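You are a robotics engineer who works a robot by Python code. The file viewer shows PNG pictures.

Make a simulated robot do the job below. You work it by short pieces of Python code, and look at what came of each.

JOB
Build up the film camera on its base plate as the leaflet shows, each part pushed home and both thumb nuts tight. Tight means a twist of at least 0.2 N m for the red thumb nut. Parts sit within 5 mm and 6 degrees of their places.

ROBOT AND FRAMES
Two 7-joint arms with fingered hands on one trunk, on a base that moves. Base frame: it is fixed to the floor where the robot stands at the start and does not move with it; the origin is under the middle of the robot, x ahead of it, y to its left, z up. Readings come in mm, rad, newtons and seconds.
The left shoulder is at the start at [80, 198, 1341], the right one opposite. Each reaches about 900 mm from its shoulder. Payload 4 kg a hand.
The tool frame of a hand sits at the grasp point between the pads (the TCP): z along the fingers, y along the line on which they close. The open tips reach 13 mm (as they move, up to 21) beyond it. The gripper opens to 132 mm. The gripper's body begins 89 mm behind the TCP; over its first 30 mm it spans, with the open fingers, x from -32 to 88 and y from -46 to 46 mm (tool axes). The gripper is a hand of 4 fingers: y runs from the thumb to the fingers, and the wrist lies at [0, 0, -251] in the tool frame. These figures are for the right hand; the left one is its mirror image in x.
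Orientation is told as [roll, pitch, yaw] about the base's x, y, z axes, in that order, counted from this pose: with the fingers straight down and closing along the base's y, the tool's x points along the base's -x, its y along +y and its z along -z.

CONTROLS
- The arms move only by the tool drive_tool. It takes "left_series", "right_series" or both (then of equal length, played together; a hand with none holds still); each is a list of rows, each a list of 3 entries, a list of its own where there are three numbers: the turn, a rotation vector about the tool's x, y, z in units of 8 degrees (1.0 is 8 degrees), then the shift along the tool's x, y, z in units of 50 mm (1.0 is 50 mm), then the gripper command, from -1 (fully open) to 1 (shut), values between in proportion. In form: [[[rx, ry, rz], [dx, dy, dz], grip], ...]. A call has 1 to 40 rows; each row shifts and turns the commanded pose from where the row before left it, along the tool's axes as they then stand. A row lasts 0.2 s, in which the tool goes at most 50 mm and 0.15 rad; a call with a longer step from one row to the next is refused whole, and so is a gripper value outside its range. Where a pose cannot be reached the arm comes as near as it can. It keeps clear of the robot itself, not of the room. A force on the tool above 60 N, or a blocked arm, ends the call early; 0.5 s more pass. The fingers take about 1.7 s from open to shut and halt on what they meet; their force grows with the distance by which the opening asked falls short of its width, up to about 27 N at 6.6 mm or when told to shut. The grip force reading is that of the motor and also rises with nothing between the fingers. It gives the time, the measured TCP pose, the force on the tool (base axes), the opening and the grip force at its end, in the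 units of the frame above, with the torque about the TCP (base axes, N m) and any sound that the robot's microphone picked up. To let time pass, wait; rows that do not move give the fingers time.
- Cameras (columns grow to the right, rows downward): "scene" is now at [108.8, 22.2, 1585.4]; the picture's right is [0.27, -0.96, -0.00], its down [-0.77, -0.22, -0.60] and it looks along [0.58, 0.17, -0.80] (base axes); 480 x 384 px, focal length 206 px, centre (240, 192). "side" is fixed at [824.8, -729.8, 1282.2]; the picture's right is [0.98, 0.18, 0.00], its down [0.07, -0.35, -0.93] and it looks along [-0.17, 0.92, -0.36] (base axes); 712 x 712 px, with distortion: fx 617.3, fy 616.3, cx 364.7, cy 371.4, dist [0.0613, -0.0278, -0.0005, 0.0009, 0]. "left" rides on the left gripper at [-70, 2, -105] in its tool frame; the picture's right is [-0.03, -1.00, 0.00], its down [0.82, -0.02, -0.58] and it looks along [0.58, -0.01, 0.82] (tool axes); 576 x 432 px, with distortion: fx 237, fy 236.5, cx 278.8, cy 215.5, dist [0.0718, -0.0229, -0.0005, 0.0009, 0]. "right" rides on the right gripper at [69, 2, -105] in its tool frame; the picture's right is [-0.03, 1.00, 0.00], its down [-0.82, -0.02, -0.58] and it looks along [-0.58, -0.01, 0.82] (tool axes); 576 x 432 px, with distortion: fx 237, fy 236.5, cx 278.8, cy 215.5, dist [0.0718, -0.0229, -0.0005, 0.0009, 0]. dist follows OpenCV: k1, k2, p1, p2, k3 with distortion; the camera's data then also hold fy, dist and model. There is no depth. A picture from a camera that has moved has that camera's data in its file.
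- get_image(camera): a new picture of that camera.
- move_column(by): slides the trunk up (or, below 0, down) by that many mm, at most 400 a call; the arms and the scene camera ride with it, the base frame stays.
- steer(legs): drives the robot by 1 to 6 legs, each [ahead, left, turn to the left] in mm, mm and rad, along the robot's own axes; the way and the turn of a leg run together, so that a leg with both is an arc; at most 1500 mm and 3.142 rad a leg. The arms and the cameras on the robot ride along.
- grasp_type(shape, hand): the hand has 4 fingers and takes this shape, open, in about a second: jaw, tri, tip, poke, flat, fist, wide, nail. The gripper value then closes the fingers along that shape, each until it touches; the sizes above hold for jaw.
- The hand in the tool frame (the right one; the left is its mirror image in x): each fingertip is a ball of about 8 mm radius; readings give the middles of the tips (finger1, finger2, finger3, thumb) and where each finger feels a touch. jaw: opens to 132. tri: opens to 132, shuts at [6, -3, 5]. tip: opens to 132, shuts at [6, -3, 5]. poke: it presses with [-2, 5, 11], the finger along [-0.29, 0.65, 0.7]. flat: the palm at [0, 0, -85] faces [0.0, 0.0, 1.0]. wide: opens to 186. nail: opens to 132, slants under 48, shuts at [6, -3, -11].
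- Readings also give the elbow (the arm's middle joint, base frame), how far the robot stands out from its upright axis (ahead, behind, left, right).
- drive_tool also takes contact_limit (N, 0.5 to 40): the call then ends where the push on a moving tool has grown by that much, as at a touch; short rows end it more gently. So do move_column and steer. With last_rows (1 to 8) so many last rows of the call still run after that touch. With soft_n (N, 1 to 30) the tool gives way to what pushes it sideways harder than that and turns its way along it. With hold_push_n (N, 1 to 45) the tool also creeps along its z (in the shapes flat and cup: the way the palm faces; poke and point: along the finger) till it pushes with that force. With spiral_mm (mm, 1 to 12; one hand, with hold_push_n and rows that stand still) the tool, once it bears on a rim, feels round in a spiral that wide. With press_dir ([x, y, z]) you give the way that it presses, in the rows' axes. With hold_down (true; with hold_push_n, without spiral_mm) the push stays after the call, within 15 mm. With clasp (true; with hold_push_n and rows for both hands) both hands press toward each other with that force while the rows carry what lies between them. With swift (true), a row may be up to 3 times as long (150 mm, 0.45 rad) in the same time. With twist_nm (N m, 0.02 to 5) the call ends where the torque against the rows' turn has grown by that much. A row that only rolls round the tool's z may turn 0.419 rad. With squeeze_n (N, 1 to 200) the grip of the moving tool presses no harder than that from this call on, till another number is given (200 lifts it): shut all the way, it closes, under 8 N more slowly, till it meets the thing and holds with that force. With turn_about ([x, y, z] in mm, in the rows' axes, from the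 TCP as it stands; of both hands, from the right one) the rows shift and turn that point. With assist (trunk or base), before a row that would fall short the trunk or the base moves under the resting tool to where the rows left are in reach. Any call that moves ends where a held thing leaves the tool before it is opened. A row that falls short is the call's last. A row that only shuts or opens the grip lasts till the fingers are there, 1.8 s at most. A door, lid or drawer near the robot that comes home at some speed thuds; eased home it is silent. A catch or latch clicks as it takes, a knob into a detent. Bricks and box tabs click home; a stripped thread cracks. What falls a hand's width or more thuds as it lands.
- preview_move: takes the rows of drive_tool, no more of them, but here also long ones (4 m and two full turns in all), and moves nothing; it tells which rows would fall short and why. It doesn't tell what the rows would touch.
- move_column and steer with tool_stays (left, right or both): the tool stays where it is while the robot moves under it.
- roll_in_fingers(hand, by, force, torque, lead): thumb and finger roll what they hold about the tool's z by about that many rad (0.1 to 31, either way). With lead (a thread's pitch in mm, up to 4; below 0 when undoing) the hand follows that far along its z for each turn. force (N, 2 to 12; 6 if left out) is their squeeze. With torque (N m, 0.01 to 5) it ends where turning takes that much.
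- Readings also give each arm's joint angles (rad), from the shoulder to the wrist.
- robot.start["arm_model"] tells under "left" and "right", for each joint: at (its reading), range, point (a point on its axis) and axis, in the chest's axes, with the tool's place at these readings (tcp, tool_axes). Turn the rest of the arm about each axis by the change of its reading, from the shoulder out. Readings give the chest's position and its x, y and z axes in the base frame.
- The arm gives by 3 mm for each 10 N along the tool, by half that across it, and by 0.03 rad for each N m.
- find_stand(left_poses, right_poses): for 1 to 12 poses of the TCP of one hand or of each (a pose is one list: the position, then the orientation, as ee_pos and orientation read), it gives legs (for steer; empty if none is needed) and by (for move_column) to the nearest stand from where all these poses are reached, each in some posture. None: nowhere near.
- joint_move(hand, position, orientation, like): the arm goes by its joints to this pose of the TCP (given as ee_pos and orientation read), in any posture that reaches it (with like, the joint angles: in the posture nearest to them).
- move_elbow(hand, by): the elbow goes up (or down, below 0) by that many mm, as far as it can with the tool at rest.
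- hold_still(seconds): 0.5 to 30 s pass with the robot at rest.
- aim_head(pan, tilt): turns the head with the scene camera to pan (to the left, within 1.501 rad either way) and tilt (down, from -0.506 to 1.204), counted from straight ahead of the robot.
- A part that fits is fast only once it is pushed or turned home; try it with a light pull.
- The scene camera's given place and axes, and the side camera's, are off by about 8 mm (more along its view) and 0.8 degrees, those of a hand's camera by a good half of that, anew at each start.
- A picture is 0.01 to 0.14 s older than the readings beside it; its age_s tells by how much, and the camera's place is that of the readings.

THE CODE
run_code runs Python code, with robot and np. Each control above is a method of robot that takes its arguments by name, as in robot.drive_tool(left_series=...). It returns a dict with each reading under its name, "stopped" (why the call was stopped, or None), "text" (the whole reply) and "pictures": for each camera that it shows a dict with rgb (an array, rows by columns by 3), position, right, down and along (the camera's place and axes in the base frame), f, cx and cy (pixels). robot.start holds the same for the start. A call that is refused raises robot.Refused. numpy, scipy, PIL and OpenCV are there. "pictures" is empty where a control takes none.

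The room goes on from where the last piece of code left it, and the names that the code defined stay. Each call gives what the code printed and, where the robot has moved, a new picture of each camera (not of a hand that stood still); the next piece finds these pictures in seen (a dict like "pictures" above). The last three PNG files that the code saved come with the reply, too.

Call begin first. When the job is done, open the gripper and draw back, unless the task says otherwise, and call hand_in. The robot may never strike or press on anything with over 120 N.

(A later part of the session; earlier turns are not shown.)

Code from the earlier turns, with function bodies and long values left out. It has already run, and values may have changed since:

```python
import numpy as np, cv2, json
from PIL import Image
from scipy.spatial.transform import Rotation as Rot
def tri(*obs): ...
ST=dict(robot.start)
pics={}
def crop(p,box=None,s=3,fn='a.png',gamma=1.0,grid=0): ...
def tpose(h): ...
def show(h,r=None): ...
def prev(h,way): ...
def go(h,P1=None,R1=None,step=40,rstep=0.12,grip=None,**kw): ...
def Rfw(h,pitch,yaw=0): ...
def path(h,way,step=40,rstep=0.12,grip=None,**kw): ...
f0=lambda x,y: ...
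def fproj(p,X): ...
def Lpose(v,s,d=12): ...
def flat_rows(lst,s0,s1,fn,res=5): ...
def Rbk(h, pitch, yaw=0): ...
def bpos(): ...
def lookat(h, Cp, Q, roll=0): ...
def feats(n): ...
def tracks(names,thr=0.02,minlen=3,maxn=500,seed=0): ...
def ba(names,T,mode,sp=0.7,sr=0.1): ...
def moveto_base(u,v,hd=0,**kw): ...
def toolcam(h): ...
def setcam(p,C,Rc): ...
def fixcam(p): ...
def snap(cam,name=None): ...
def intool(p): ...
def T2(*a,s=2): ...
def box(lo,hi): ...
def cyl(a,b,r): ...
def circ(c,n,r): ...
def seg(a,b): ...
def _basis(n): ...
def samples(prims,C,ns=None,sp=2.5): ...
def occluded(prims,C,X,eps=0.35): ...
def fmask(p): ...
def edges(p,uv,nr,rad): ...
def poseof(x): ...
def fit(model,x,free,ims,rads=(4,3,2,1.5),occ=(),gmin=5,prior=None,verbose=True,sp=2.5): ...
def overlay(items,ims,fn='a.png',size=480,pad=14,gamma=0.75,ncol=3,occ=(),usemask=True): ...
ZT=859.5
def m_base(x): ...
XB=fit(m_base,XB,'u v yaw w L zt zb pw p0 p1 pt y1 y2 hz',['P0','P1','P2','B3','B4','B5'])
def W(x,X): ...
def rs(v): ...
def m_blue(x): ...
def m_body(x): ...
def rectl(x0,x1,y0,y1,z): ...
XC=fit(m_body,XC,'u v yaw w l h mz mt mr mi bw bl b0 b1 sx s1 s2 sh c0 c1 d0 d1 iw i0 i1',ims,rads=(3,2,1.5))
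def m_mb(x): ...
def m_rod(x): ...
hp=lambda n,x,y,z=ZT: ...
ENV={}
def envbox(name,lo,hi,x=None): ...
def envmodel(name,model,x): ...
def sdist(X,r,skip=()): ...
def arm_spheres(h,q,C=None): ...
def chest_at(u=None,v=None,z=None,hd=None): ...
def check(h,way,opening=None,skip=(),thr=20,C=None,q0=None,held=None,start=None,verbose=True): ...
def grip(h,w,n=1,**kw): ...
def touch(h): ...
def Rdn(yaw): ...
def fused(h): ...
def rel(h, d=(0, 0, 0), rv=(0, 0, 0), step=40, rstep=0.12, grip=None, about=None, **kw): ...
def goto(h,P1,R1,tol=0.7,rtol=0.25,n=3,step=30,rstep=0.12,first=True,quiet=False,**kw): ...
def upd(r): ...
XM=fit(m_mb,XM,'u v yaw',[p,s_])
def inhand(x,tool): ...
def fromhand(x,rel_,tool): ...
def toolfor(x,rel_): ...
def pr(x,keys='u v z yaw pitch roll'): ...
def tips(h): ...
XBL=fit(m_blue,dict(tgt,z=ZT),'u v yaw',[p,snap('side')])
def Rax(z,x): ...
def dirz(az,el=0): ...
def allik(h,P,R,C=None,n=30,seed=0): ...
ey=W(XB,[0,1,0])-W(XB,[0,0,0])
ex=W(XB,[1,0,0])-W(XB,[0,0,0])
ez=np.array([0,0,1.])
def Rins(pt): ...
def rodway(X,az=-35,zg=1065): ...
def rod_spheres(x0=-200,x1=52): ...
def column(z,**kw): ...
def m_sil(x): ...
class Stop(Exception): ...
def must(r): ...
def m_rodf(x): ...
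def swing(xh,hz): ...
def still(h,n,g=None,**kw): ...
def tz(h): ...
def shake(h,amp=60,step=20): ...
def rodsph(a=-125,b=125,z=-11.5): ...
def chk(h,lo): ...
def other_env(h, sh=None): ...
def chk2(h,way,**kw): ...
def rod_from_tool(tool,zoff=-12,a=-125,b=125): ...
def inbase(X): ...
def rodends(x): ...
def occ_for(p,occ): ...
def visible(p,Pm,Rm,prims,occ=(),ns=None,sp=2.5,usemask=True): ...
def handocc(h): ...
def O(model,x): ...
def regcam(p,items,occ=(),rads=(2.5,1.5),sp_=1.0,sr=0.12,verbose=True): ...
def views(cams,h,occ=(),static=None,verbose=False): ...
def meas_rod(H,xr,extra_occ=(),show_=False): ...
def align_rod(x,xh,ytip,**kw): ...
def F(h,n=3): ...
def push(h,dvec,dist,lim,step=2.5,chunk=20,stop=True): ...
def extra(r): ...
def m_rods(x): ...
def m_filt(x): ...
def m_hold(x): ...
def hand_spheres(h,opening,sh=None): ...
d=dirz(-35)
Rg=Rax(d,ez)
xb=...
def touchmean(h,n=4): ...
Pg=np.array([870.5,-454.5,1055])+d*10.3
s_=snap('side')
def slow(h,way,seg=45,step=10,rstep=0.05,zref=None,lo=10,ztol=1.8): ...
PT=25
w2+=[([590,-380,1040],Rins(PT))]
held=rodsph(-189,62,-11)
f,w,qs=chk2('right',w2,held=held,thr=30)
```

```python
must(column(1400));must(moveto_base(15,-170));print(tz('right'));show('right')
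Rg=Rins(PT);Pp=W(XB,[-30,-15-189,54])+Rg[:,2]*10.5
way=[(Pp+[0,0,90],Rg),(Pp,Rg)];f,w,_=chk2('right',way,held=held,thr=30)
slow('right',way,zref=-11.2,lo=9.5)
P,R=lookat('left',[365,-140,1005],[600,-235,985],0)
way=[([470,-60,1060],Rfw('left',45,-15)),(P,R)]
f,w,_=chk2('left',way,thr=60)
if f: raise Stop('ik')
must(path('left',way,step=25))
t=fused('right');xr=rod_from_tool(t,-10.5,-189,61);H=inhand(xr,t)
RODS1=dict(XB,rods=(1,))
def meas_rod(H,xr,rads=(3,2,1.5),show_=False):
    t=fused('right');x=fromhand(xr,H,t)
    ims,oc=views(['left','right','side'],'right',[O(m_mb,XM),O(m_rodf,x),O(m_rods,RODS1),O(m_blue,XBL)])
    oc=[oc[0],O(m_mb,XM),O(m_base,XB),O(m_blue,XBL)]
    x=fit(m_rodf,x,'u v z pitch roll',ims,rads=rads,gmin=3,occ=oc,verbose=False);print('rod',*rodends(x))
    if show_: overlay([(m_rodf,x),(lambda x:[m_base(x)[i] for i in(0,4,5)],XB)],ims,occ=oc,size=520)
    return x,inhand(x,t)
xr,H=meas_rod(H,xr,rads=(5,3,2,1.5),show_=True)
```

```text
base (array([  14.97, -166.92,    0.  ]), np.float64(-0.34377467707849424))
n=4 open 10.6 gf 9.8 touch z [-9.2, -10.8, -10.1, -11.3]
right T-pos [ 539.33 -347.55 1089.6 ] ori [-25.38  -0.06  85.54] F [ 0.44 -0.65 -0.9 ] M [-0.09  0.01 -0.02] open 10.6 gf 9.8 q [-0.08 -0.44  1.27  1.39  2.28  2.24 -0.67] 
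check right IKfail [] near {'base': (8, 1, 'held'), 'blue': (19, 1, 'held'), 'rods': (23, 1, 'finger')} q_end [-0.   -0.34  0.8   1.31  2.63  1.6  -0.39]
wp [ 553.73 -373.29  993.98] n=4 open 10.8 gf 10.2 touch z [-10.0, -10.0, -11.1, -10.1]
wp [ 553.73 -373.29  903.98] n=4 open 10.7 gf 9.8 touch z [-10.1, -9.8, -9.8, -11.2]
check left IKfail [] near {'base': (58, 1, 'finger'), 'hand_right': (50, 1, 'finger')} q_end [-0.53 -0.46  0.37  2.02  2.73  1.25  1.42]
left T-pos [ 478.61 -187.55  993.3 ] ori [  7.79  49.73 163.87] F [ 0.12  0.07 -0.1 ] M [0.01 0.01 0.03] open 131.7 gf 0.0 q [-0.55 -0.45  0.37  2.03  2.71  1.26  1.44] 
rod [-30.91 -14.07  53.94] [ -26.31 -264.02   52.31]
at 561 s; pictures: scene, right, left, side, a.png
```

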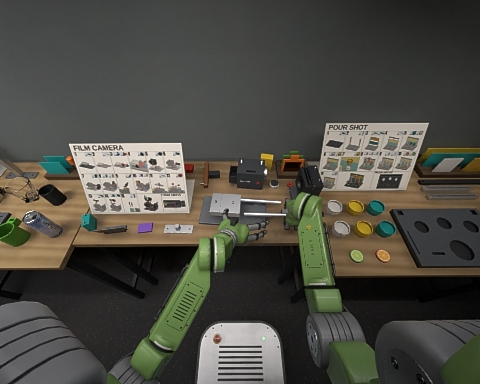

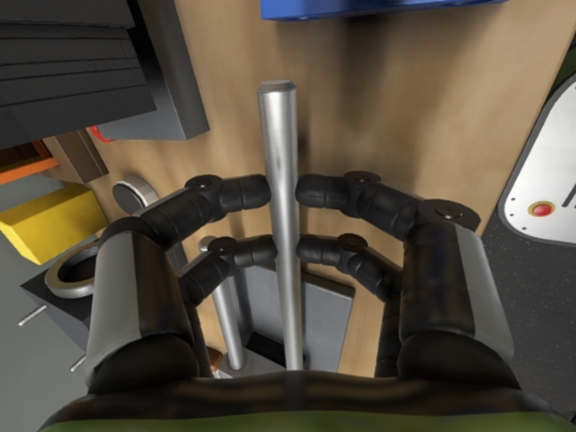

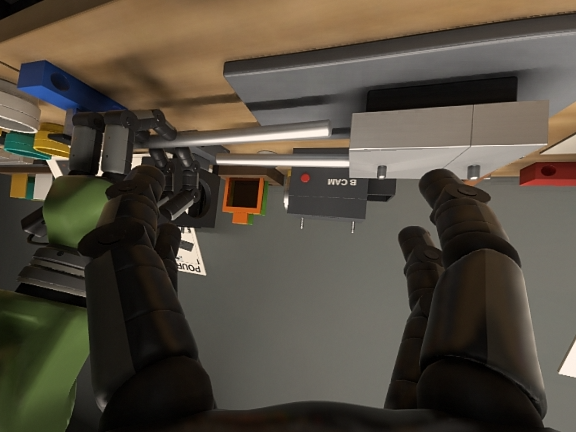

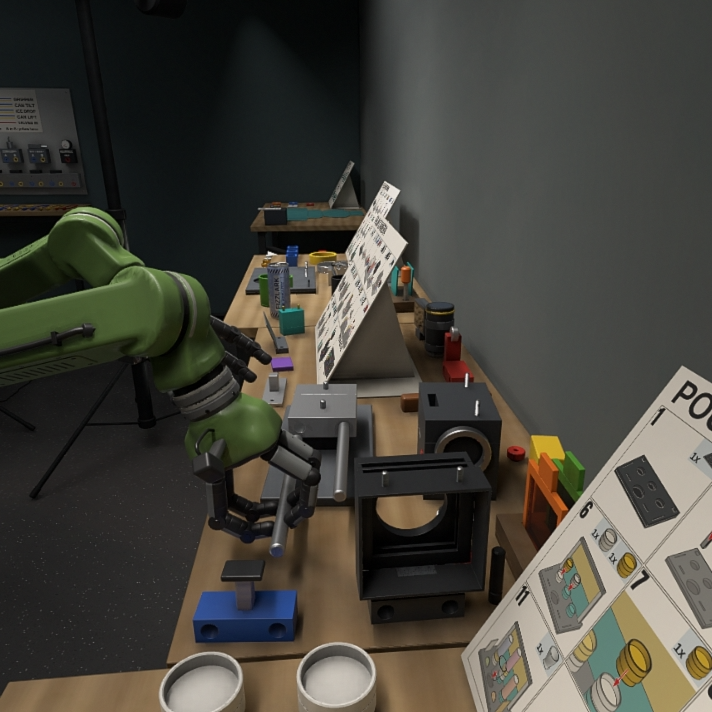

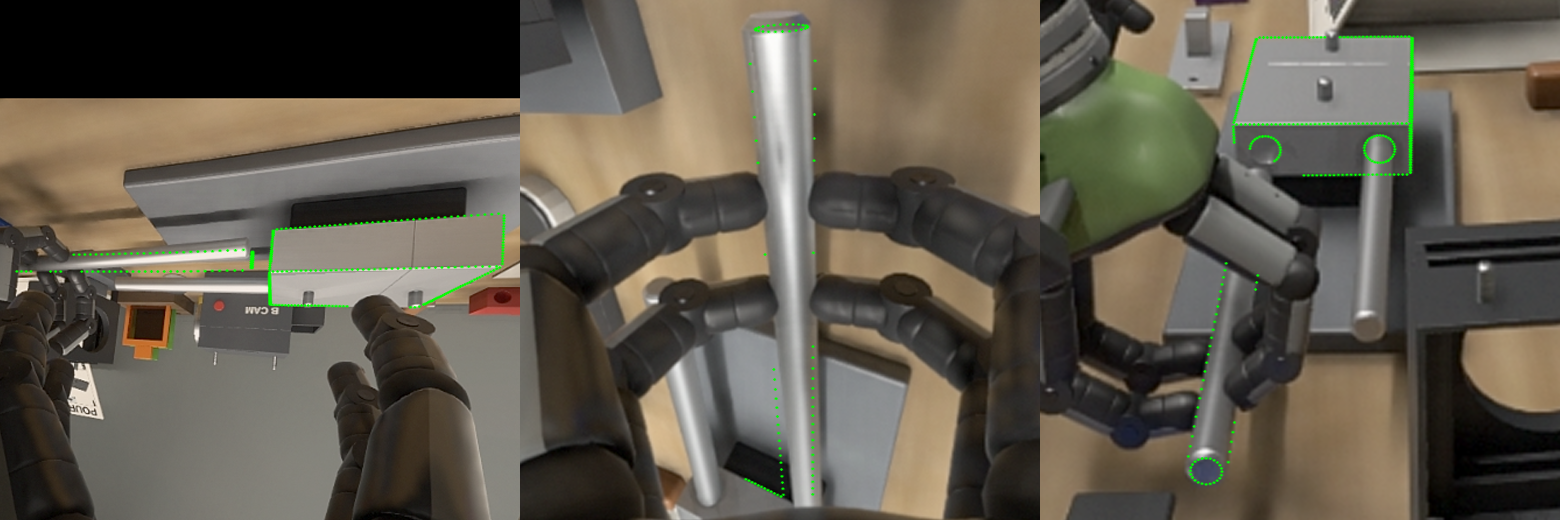

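```python
def rod_from_ends(a,b,x):
    a,b=np.array(a),np.array(b);z=(b-a)/np.linalg.norm(b-a);R=Rax(z,ez);c=a-z*x['a']
    return dict(u=c[0],v=c[1],z=c[2],R=R,a=x['a'],b=x['b'])
xr=rod_from_ends(W(XB,[-31,-16,46]),W(XB,[-27,-266,53.5]),xr);H=inhand(xr,fused('right'))
xr,H=meas_rod(H,xr,rads=(5,4,3,2,1.5),show_=True)
```

```text
rod [-32.5  -17.12  44.21] [ -25.92 -266.83   54.3 ]
at 561 s; pictures: a.png
```

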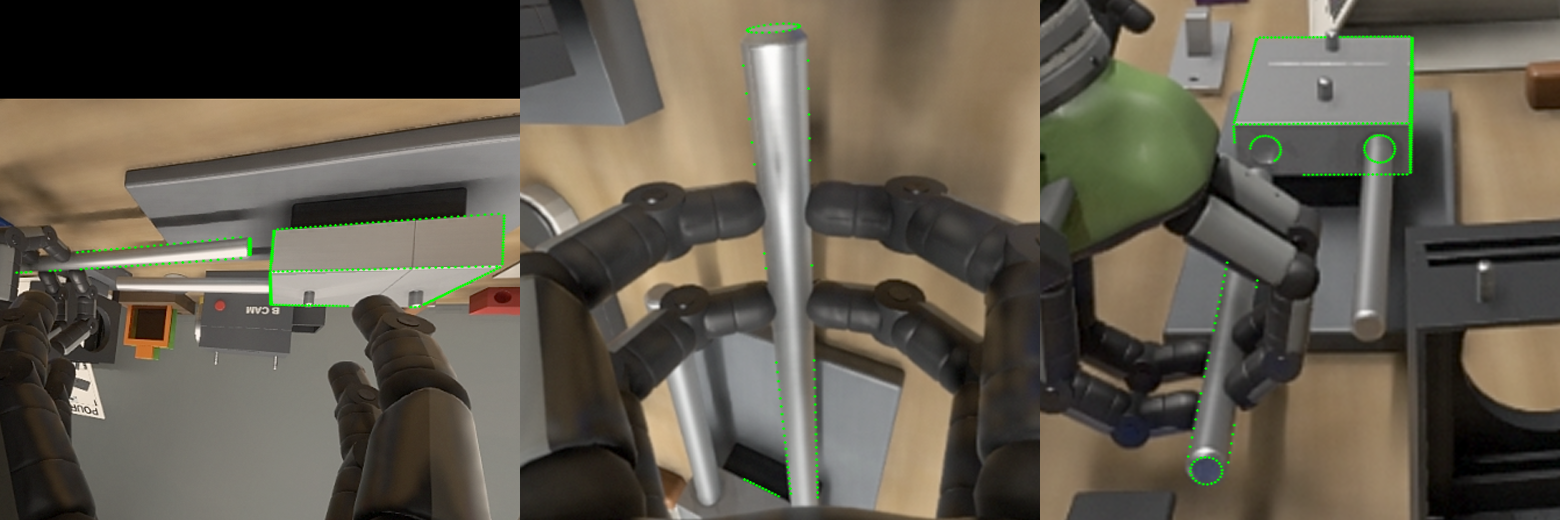

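```python
must(align_rod(xr,-30,-9,quiet=True));still('right',2,quiet=True);xr,H=meas_rod(H,xr)
for i in range(3):
    must(align_rod(xr,-30,-4,quiet=True));still('right',2,quiet=True);xr,H=meas_rod(H,xr)
    a,b=rodends(xr)
    if np.hypot(a[0]+30,a[2]-54)<0.9: break
else: raise Stop('align')
ok=push('right',ey,16,3,chunk=16);print(tz('right'));xr,H=meas_rod(H,xr,show_=True)
```

```text
rod [-31.56  -8.76  52.69] [ -30.62 -258.76   54.11]
rod [-32.    -4.19  55.85] [ -30.29 -254.18   53.32]
rod [-28.12  -4.06  53.72] [ -29.8  -254.06   54.34]
rod [-28.08  -4.05  53.69] [ -29.82 -254.04   54.33]
Traceback (most recent call last):
  File "code75", line 7, in <module>
    else: raise Stop('align')
          ^^^^^^^^^^^^^^^^^^^
Stop: align
at 565 s; pictures: scene, right, side
```

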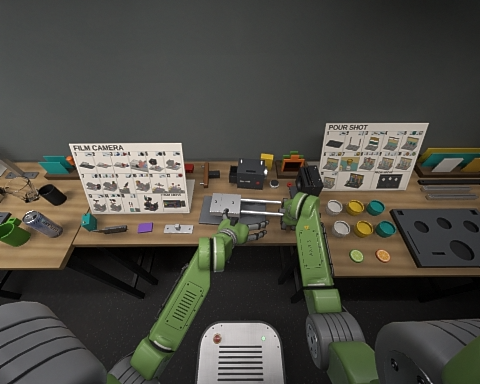

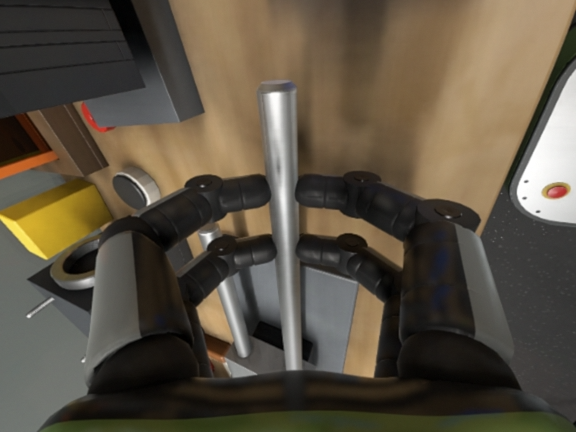

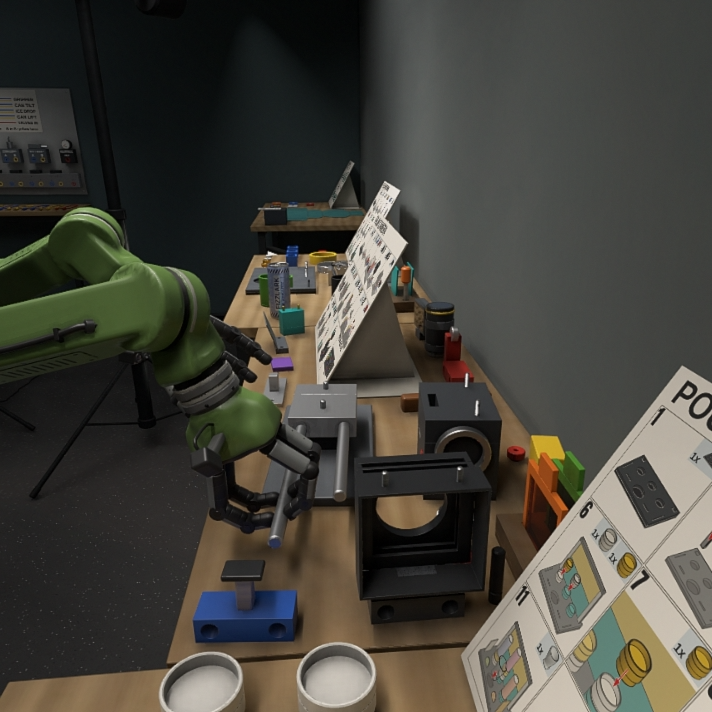

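```python
for i in range(4):
    a,b=rodends(xr)
    if np.hypot(a[0]+30,a[2]-54)<1.0: break
    must(rel('right',0.6*(W(XB,[-30,a[1],54])-W(XB,a)),quiet=True));still('right',2,quiet=True);xr,H=meas_rod(H,xr)
ok=push('right',ey,16,3,chunk=16);print(tz('right'));xr,H=meas_rod(H,xr,show_=True)
```

```text
rod [-28.16  -4.53  53.33] [ -30.32 -254.52   54.79]
rod [-30.17  -3.69  55.05] [ -32.   -253.68   55.28]
rod [-29.67  -3.8   53.63] [ -31.8  -253.79   54.61]
  adv 15.6 F [ 0.4  -0.25 -1.06] M [-0.01  0.02 -0.09] open 10.3 
n=4 open 10.3 gf 9.4 touch z [-10.0, -8.9, -9.9, -9.8]
rod [-30.09  12.4   53.49] [ -32.63 -237.59   54.05]
at 571 s; pictures: scene, right, side, a.png
```

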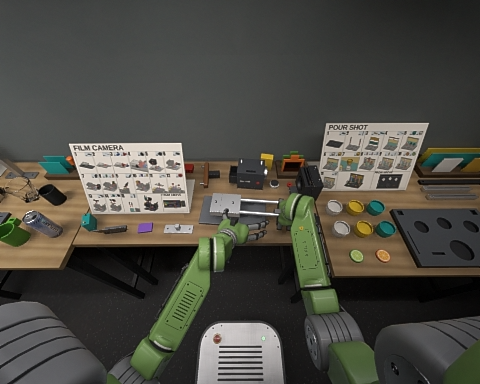

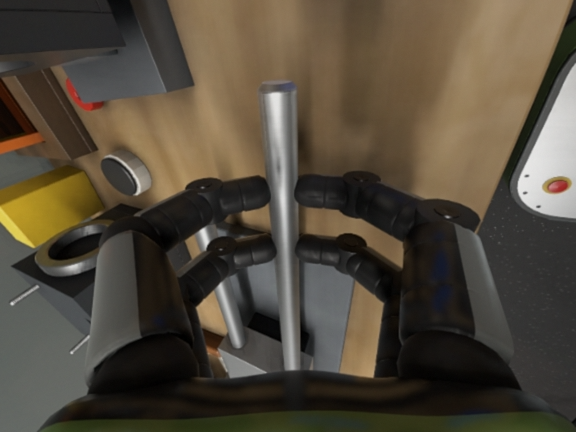

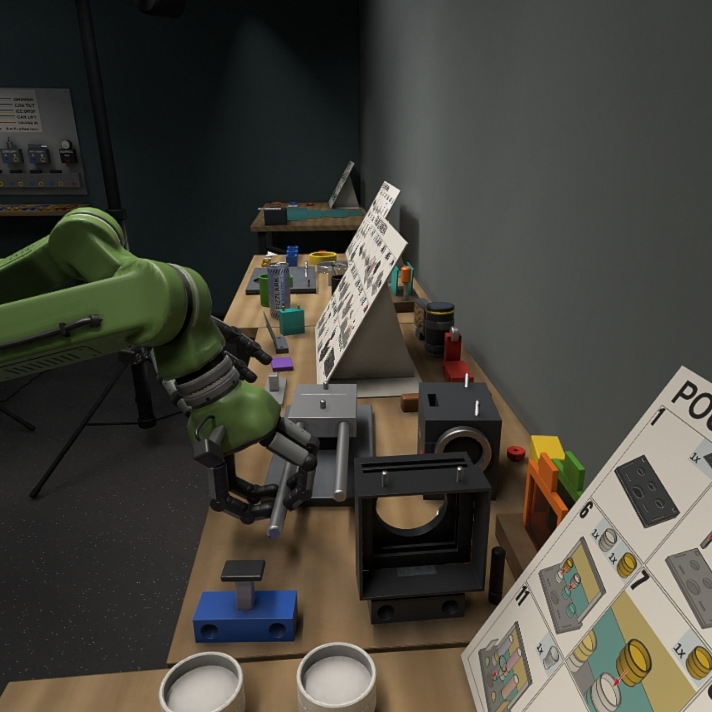

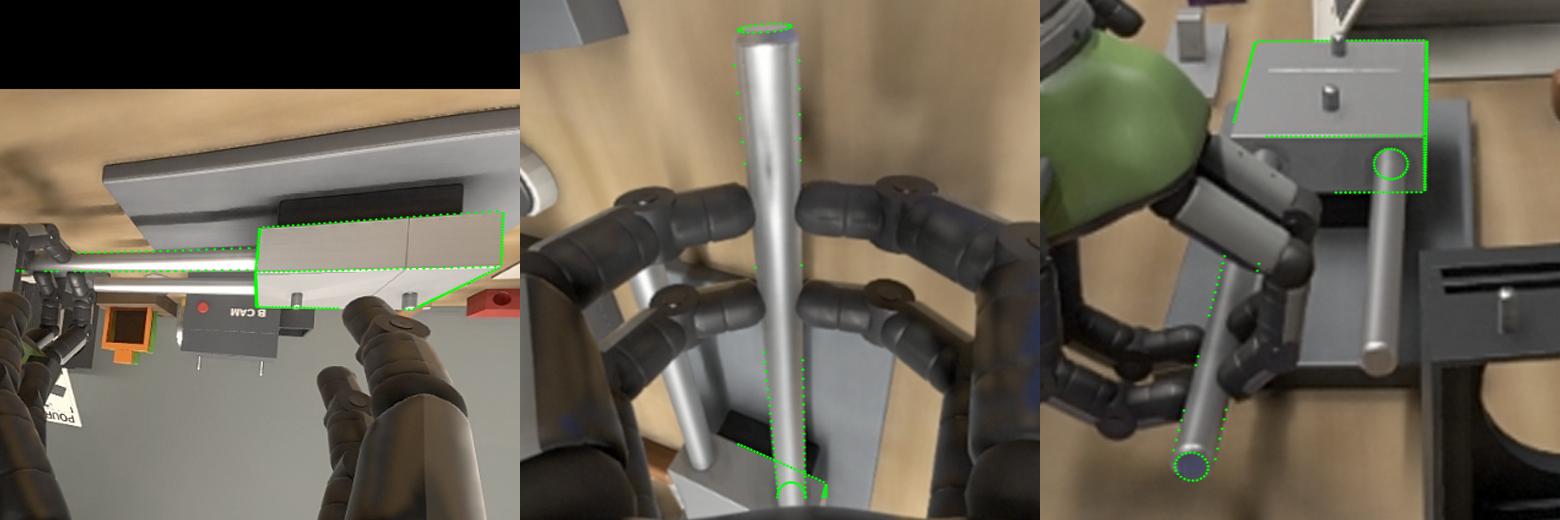

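```python
way=[([450,-70,1040],Rfw('left',45,-15))];chk2('left',way,thr=40);must(path('left',way))
rel('right',ex*1.5,quiet=True)
ok=push('right',ey,76,5,step=2,chunk=19);print(tz('right'));xr,H=meas_rod(H,xr,show_=True)
```

```text
check left IKfail [] near {'hand_right': (37, 0, 'finger')} q_end [-0.28 -0.65  0.5   2.25  2.66  1.57  1.12]
left T-pos [ 450.26  -69.33 1039.5 ] ori [  0.11  45.21 164.85] F [ 0.85  0.8  -0.5 ] M [ 0.   -0.02  0.01] open 131.7 gf 0.1 q [-0.27 -0.65  0.5   2.26  2.68  1.56  1.12] 
  adv 21.7 F [ 0.15 -0.26 -1.16] M [-0.08  0.   -0.02] open 10.7 
  adv 38.4 F [ 0.49 -0.25 -1.41] M [-0.07 -0.   -0.02] open 10.8 
  adv 47.9 F [ 2.76 -1.17 -2.49] M [-0.07  0.01  0.01] open 10.4 STOP stopped in row 7 (right hand): the force on the tool changed
n=4 open 10.4 gf 10.4 touch z [-9.1, -6.2, -7.3, -9.9]
rod [-30.56  58.81  55.  ] [ -32.04 -191.19   55.36]
at 582 s; pictures: scene, right, left, side, a.png
```

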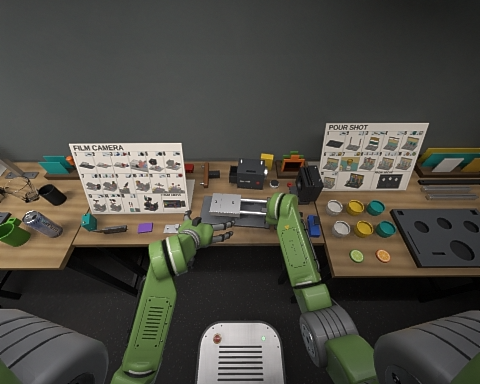

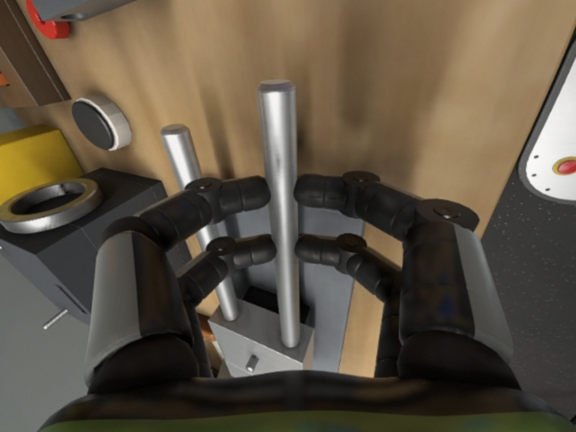

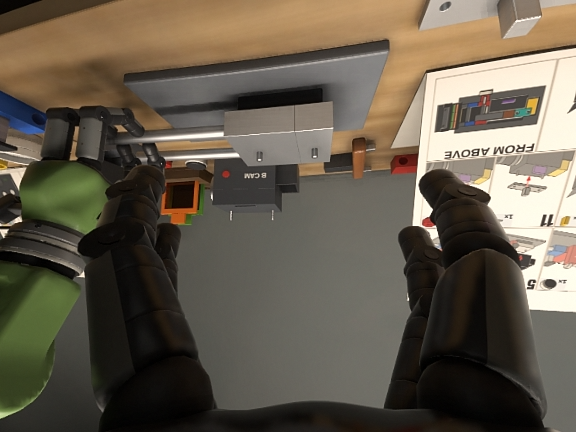

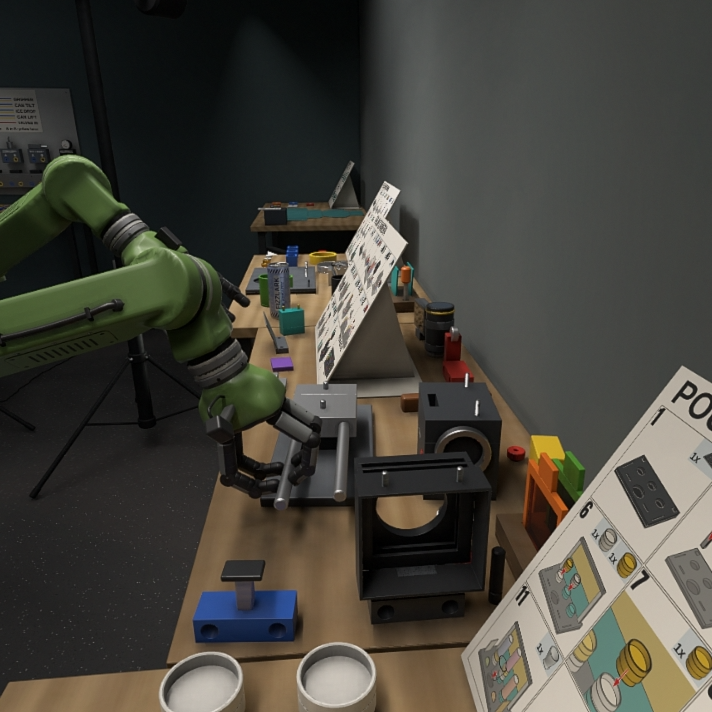

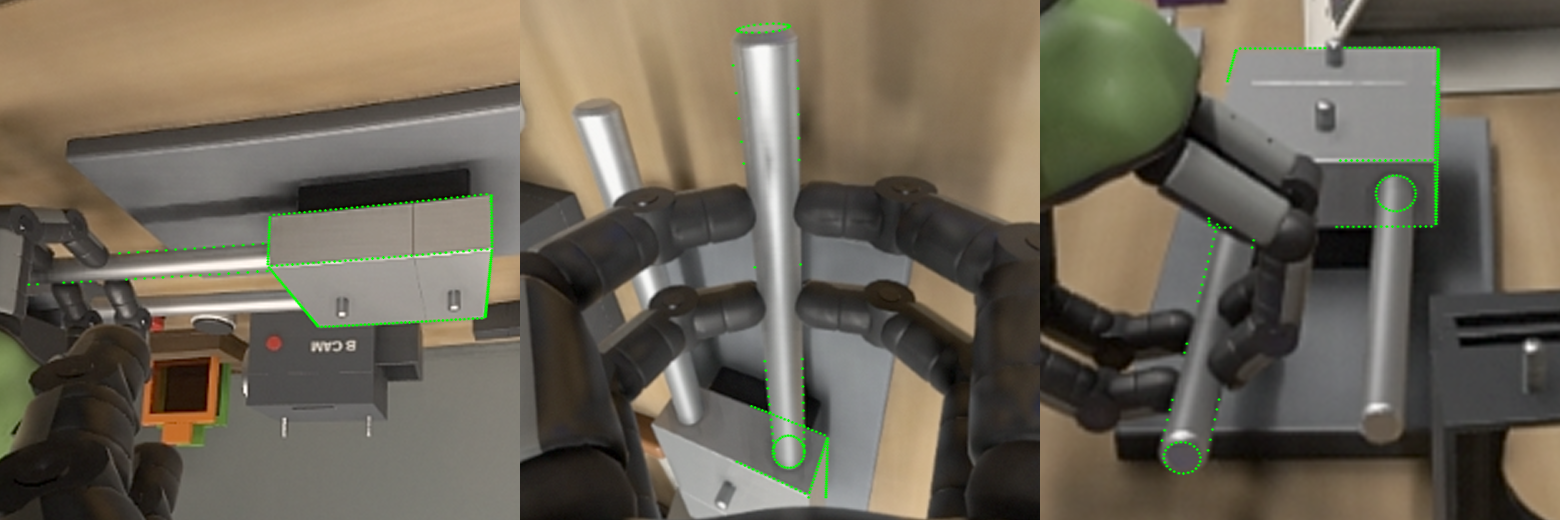

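```python
grip('right',36,n=3)
Rg=Rins(PT);Pt=W(XB,[-30,-191-25-8,53.5])+Rg[:,2]*11;way=[(Pt,Rg)];f,w,_=chk2('right',way,thr=30)
if f or min([v[0] for v in w.values()]+[99])<6: raise Stop('check')
must(go('right',Pt,Rg,step=15,contact_limit=5));goto('right',Pt,Rg,first=False)
grip('right',None,n=4,squeeze_n=8)
push('right',ey,40,4,step=2,chunk=20);print(inbase(fused('right')[0]-Rg[:,2]*11))
push('right',ey,8,12,step=1,chunk=8);print(inbase(fused('right')[0]-Rg[:,2]*11))
must(rel('right',-ey*22,step=5));must(rel('right',[-10,0,120],step=25))
envmodel('rods',m_rods,XB)
def m_rod2(x): return [('sil',np.array([x['x'],0,54]),np.array([x['x']+x['dx'],x['y']+2,54+x['dz']]),7.5),circ([x['x']+x['dx'],x['y'],54+x['dz']],[0,1,0],5.8)]
ims,oc=views(['left','right','side'],'right',[O(m_mb,XM),O(m_rods,XB)])
RR=[fit(m_rod2,dict(XB,x=sx,dx=0,dz=0,y=-168.5),'y dx dz',ims,occ=[oc[0],O(m_mb,XM)],rads=(3,2,1.5),gmin=3) for sx in(30,-30)]
overlay([(m_rod2,RR[0]),(m_rod2,RR[1])],ims,occ=[oc[0]],size=500)
```

```text
right T-pos [ 556.39 -296.89  908.8 ] ori [-25.21  -2.46  84.05] F [0.14 0.48 0.2 ] M [ 0.01 -0.02  0.  ] open 35.0 gf 0.0 q [-0.2  -0.31  0.78  1.33  2.56  1.63 -0.18] 
check right IKfail [] near {'base': (28, 0, 'finger'), 'rods': (16, 0, 'finger'), 'mb': (28, 0, 'finger')} q_end [ 0.05 -0.35  0.78  1.34  2.65  1.6  -0.45]
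right T-pos [ 552.95 -394.18  904.8 ] ori [-24.92   0.34  85.31] F [0.71 0.32 0.4 ] M [ 0.02  0.02 -0.01] open 35.0 gf 0.1 q [ 0.04 -0.35  0.78  1.35  2.64  1.61 -0.45] 
right at [ 551.43 -393.62  904.06] err [ 0.91  0.37 -1.03] [-0.1  -0.17 -0.4 ] F [ 0.3 -0.4  0.7] q [ 0.05 -0.35  0.78  1.35  2.65  1.61 -0.46] chestz 1398.0
right T-pos [ 550.74 -394.28  905.3 ] ori [-24.75  -0.06  85.83] F [ 0.32  0.01 -0.1 ] M [ 0.01 -0.    0.02] open 0.3 gf 8.0 q [ 0.05 -0.35  0.78  1.35  2.65  1.61 -0.46] 
  adv 20.5 F [-0.18 -1.21  0.55] M [ 0.04 -0.   -0.03] open 0.3 
  adv 29.3 F [-0.   -2.59 -0.13] M [ 0.06  0.02 -0.02] open 0.3 STOP stopped in row 8 (right hand): the force on the tool changed
[ -31.13 -195.22   52.96]
  adv 1.4 F [ 0.02 -7.16  0.29] M [ 0.09 -0.01 -0.03] open 0.3 STOP stopped in row 8 (right hand): the force on the tool changed
[ -31.98 -194.08   52.95]
right T-pos [ 550.75 -381.49  902.2 ] ori [-24.81   0.    85.71] F [-0.21  0.37  0.6 ] M [-0.01  0.01 -0.03] open 0.3 gf 8.3 q [ 0.02 -0.35  0.78  1.36  2.64  1.61 -0.43] 
right T-pos [ 539.08 -380.13 1022.8 ] ori [-25.15  -0.06  85.83] F [-0.01  0.32  0.6 ] M [-0.01 -0.03 -0.01] open 0.3 gf 8.2 q [ 0.01 -0.43  1.05  1.48  2.44  2.04 -0.63] 
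y=-169.5(0.9) dx=-0.1(0.3) dz=-1.7(0.5) | n,med: [(74, 0.25), (86, 0.25)]
y=-169.7(0.8) dx=0.8(0.3) dz=-1.7(0.3) | n,med: [(81, 0.29), (82, 0.31)]
at 606 s; pictures: scene, right, side, a.png
```

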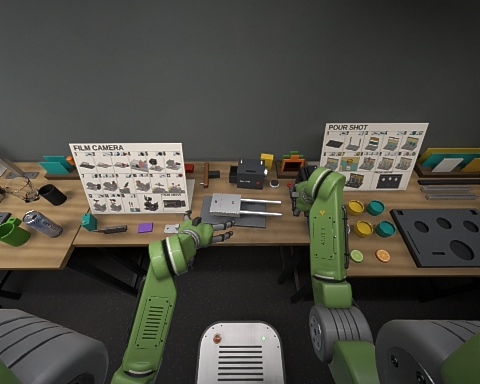

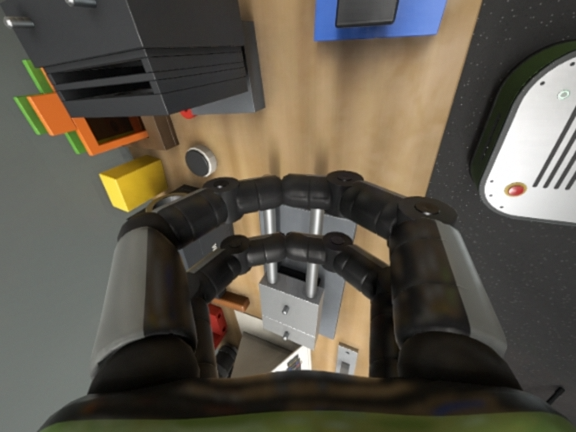

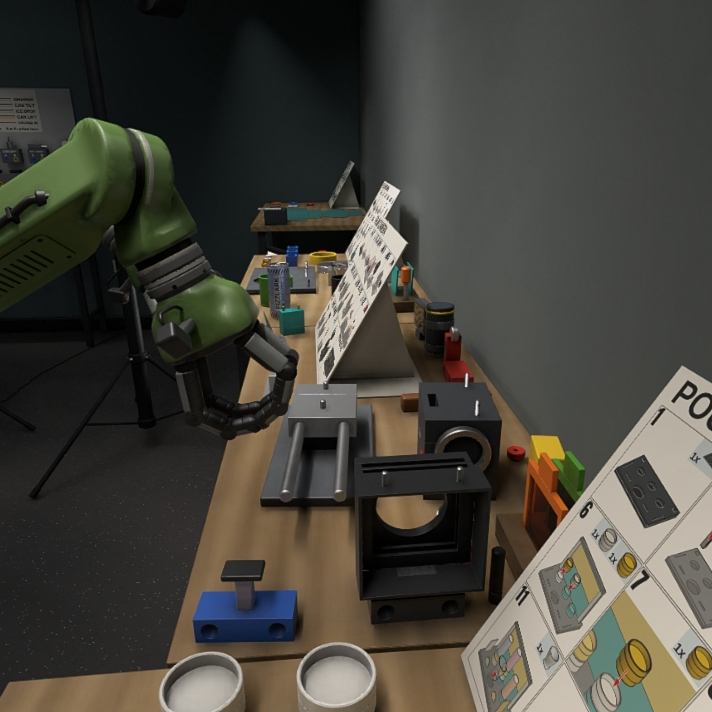

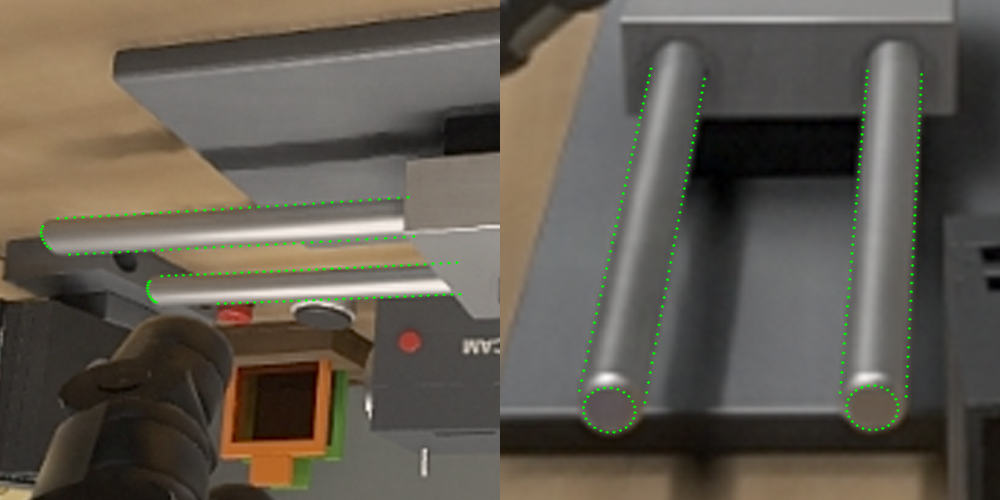

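```python
tl=[crop(pics['B0'],(255,140,480,215),s=6,fn=None,grid=20,gamma=0.7),crop(pics['B1'],(175,140,400,215),s=6,fn=None,grid=20,gamma=0.7),crop(pics['B2'],(95,140,320,215),s=6,fn=None,grid=20,gamma=0.7)]
Image.fromarray(np.vstack(tl)).save('a.png')
tl=[crop(pics['S0side'],(400,290,490,400),s=6,fn=None,grid=20,gamma=0.7),crop(pics['B3'],(0,120,220,230),s=6,fn=None,grid=20,gamma=0.7)[:, :900]]
Image.fromarray(np.hstack(tl)).save('b.png')
```

```text
at 606 s; pictures: a.png, b.png
```

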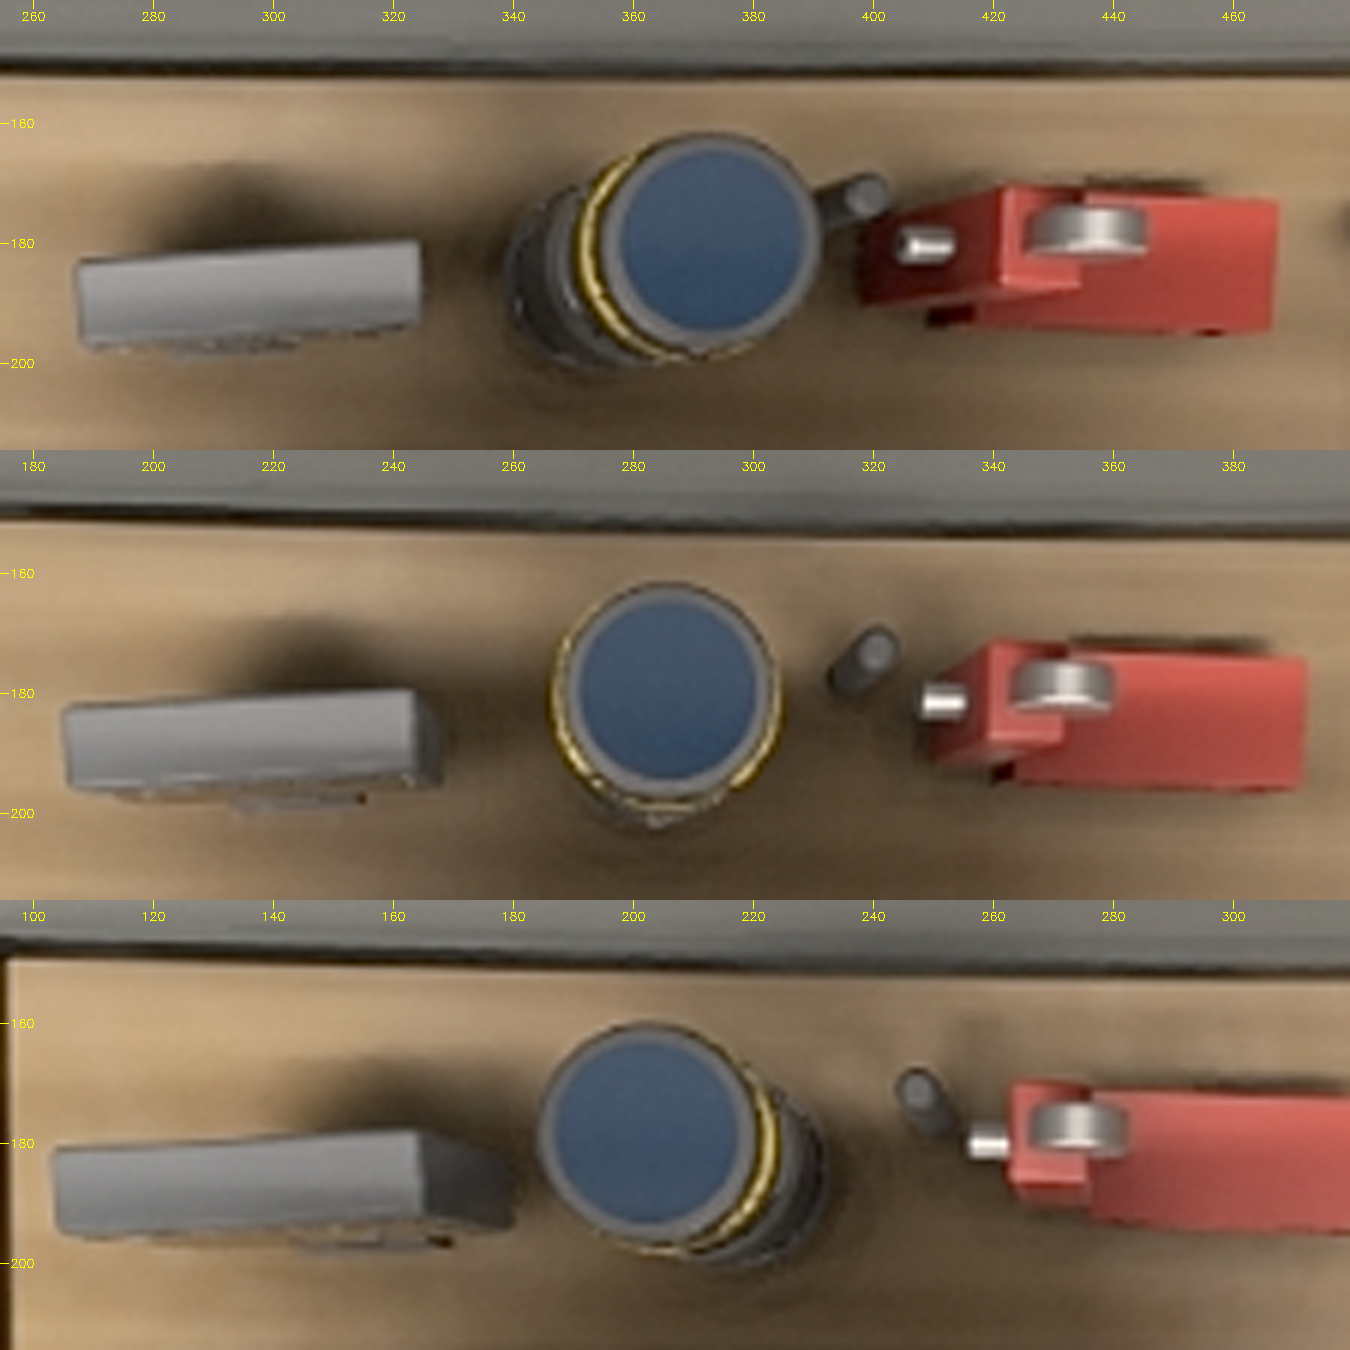

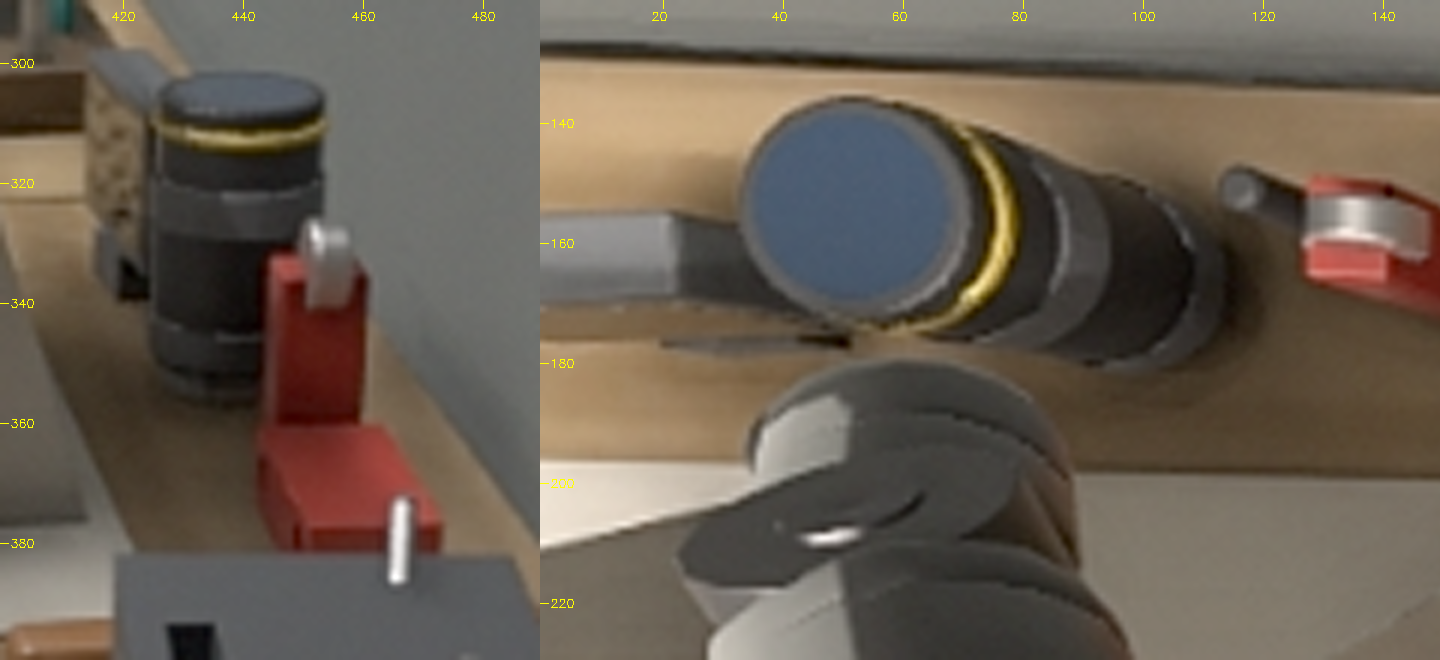

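```python
def T3(*a): return tri(*[(pics[n],(x,y)) for n,x,y in a])
b0=lambda x,y:('B0',255+x/6-.42,140+y/6-.42);b1=lambda x,y:('B1',175+x/6-.42,140+(y-450)/6-.42);b2=lambda x,y:('B2',95+x/6-.42,140+(y-900)/6-.42)
for n,o in dict(redRB=[b0(1278,202),b1(1307,659)],redRF=[b0(1272,333),b1(1303,791)],upLB=[b0(1004,186),b1(992,642),b2(1013,1081)],upLF=[b0(1000,287),b1(988,742),b2(1010,1183)],upRF=[b0(1079,287),b1(1063,742),b2(1085,1183)],
 pin=[b0(908,246),b1(924,702),b2(970,1141)],wheel=[b0(1090,228),b1(1063,683),b2(1078,1126)],ant=[b0(868,194),b1(877,648),b2(916,1088)],lens=[b0(712,240),b1(667,690),b2(648,1130)],
 monLB=[b0(78,260),b1(64,706),b2(53,1150)],monRB=[b0(418,241),b1(413,690),b2(419,1130)],monRF=[b0(421,323),b1(416,775),b2(423,1214)]).items(): print(n,*T3(*o))
# red: origin bottom centre of rod block; x along block (upright at -x), y along holes
def m_red(x):
    l,w,h=44,x['w']/2,x['h'];pr=[box([-l,-w,0],[l,w,h]),box([x['a0'],-x['uw'],0],[-l,x['uw'],x['uh']]),cyl([x['wx'],-x['wt'],x['wz']],[x['wx'],x['wt'],x['wz']],x['wr']),cyl([x['a0'],0,x['pz']],[x['a0']-x['pl'],0,x['pz']],x['pr'])]
    for sx in(-1,1):
        for sy in(-1,1): pr.append(circ([sx*30,sy*w,13],[0,1,0],8.2))
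    return pr
def m_lens(x):  # origin at the rear end, z toward the front
    return [cyl([0,0,0],[0,0,x['z1']],x['r0']),cyl([0,0,x['z1']],[0,0,x['L']],x['r']),cyl([0,0,x['a0']],[0,0,x['a1']],x['ra']),cyl([0,0,x['b0']],[0,0,x['b1']],x['ra']),circ([0,0,x['L']],[0,0,1],x['rg'])]
def m_ant(x): return [cyl([0,0,0],[0,0,x['L']],x['r'])]
```

```text
redRB [865.29  66.18 890.11] [0.3, 0.3]
redRF [825.57  65.77 889.07] [0.1, 0.1]
upLB [861.79 172.89 935.14] [0.2, 0.3, 0.3]
upLF [834.05 173.5  935.87] [0.4, 0.4, 0.6]
upRF [834.22 152.91 936.  ] [0.4, 0.6, 0.6]
pin [848.07 186.52 913.9 ] [0.3, 0.3, 0.3]
wheel [849.19 155.04 942.54] [0.6, 1.0, 0.9]
ant [862.16 201.5  920.23] [0.3, 0.6, 0.4]
lens [842.79 262.96 965.98] [0.4, 0.7, 0.5]
monLB [838.82 425.21 939.4 ] [0.6, 0.4, 1.0]
monRB [845.5  331.73 938.81] [0.2, 0.3, 0.4]
monRF [822.72 330.58 939.3 ] [0.4, 0.4, 0.2]
at 606 s; pictures: none, as the robot has not moved
```

```python
XR=dict(u=846.5,v=109.5,z=ZT,yaw=-90.5,w=36,h=27,a0=-64,uw=14,uh=76,wx=-46,wt=6,wz=74,wr=13,pz=52,pl=13,pr=4)
XL=dict(u=842.8,v=263,z=ZT,z1=10,r0=24,L=106,r=27.5,ra=29.5,a0=14,a1=28,b0=60,b1=74,rg=24)
XA2=dict(u=862.2,v=201.5,z=ZT,L=60,r=6)
def m_mon(x): return [box([-x['t']/2,-x['w']/2,x['z0']],[x['t']/2,x['w']/2,x['z1']]),box([-x['ft'],-x['fw'],0],[x['ft'],x['fw'],x['z0']])]
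XMO=dict(u=830.8,v=377.8,z=ZT,yaw=4.1,t=22,w=94,z0=18,z1=80,ft=13,fw=18)
ims=['B0','B1','B2','B3','S0side']
XR=fit(m_red,XR,'u v yaw w h a0 uw uh wx wt wz wr pz pl',ims+['P0'],occ=[O(m_body,XC)],rads=(3,2,1.5))
XL=fit(m_lens,XL,'u v L r ra a0 a1 b0 b1 rg',ims,occ=[O(m_red,XR)],rads=(2,1.5))
XA2=fit(m_ant,XA2,'u v L r',ims[:4],occ=[O(m_red,XR),O(m_lens,XL)],rads=(2,1.5))
XMO=fit(m_mon,XMO,'u v yaw t w z0 z1',ims,occ=[O(m_lens,XL)],rads=(2,1.5))
overlay([(m_red,XR),(m_ant,XA2)],['B0','B2','S0side']);overlay([(m_lens,XL),(m_mon,XMO)],['B0','B2','S0side'],fn='b.png')
envmodel('red',m_red,XR);envmodel('lens',m_lens,XL);envmodel('ant2',m_ant,XA2);envmodel('mon',m_mon,XMO)
```

```text
u=846.9(0.1) v=108.0(0.2) yaw=-91.4(0.2) w=40.8(0.3) h=24.9(0.3) a0=-65.6(0.4) uw=13.6(0.2) uh=74.5(0.7) wx=-47.2(0.6) wt=5.6(0.2) wz=76.4(0.9) wr=13.5(0.5) pz=48.4(2.0) pl=12.5(0.9) | n,med: [(374, 0.41), (363, 0.39), (307, 0.37), (361, 0.31), (285, 0.49), (167, 0.36)]
u=842.9(0.1) v=262.9(0.2) L=104.1(0.4) r=27.8(0.2) ra=29.1(0.2) a0=14.6(1.4) a1=28.9(0.9) b0=60.9(0.8) b1=76.3(0.9) rg=23.5(0.2) | n,med: [(203, 0.37), (165, 0.41), (192, 0.37), (218, 0.35), (189, 0.53)]
u=862.6(0.4) v=201.1(0.5) L=58.7(1.3) r=6.1(0.3) | n,med: [(40, 0.3), (62, 0.46), (50, 0.25), (38, 0.29)]
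u=830.7(0.1) v=378.9(0.4) yaw=4.4(0.3) t=22.4(0.3) w=95.0(0.6) z0=16.7(1.4) z1=78.4(0.7) | n,med: [(158, 0.34), (214, 0.37), (217, 0.43), (132, 0.32), (144, 0.41)]
at 606 s; pictures: a.png, b.png
```

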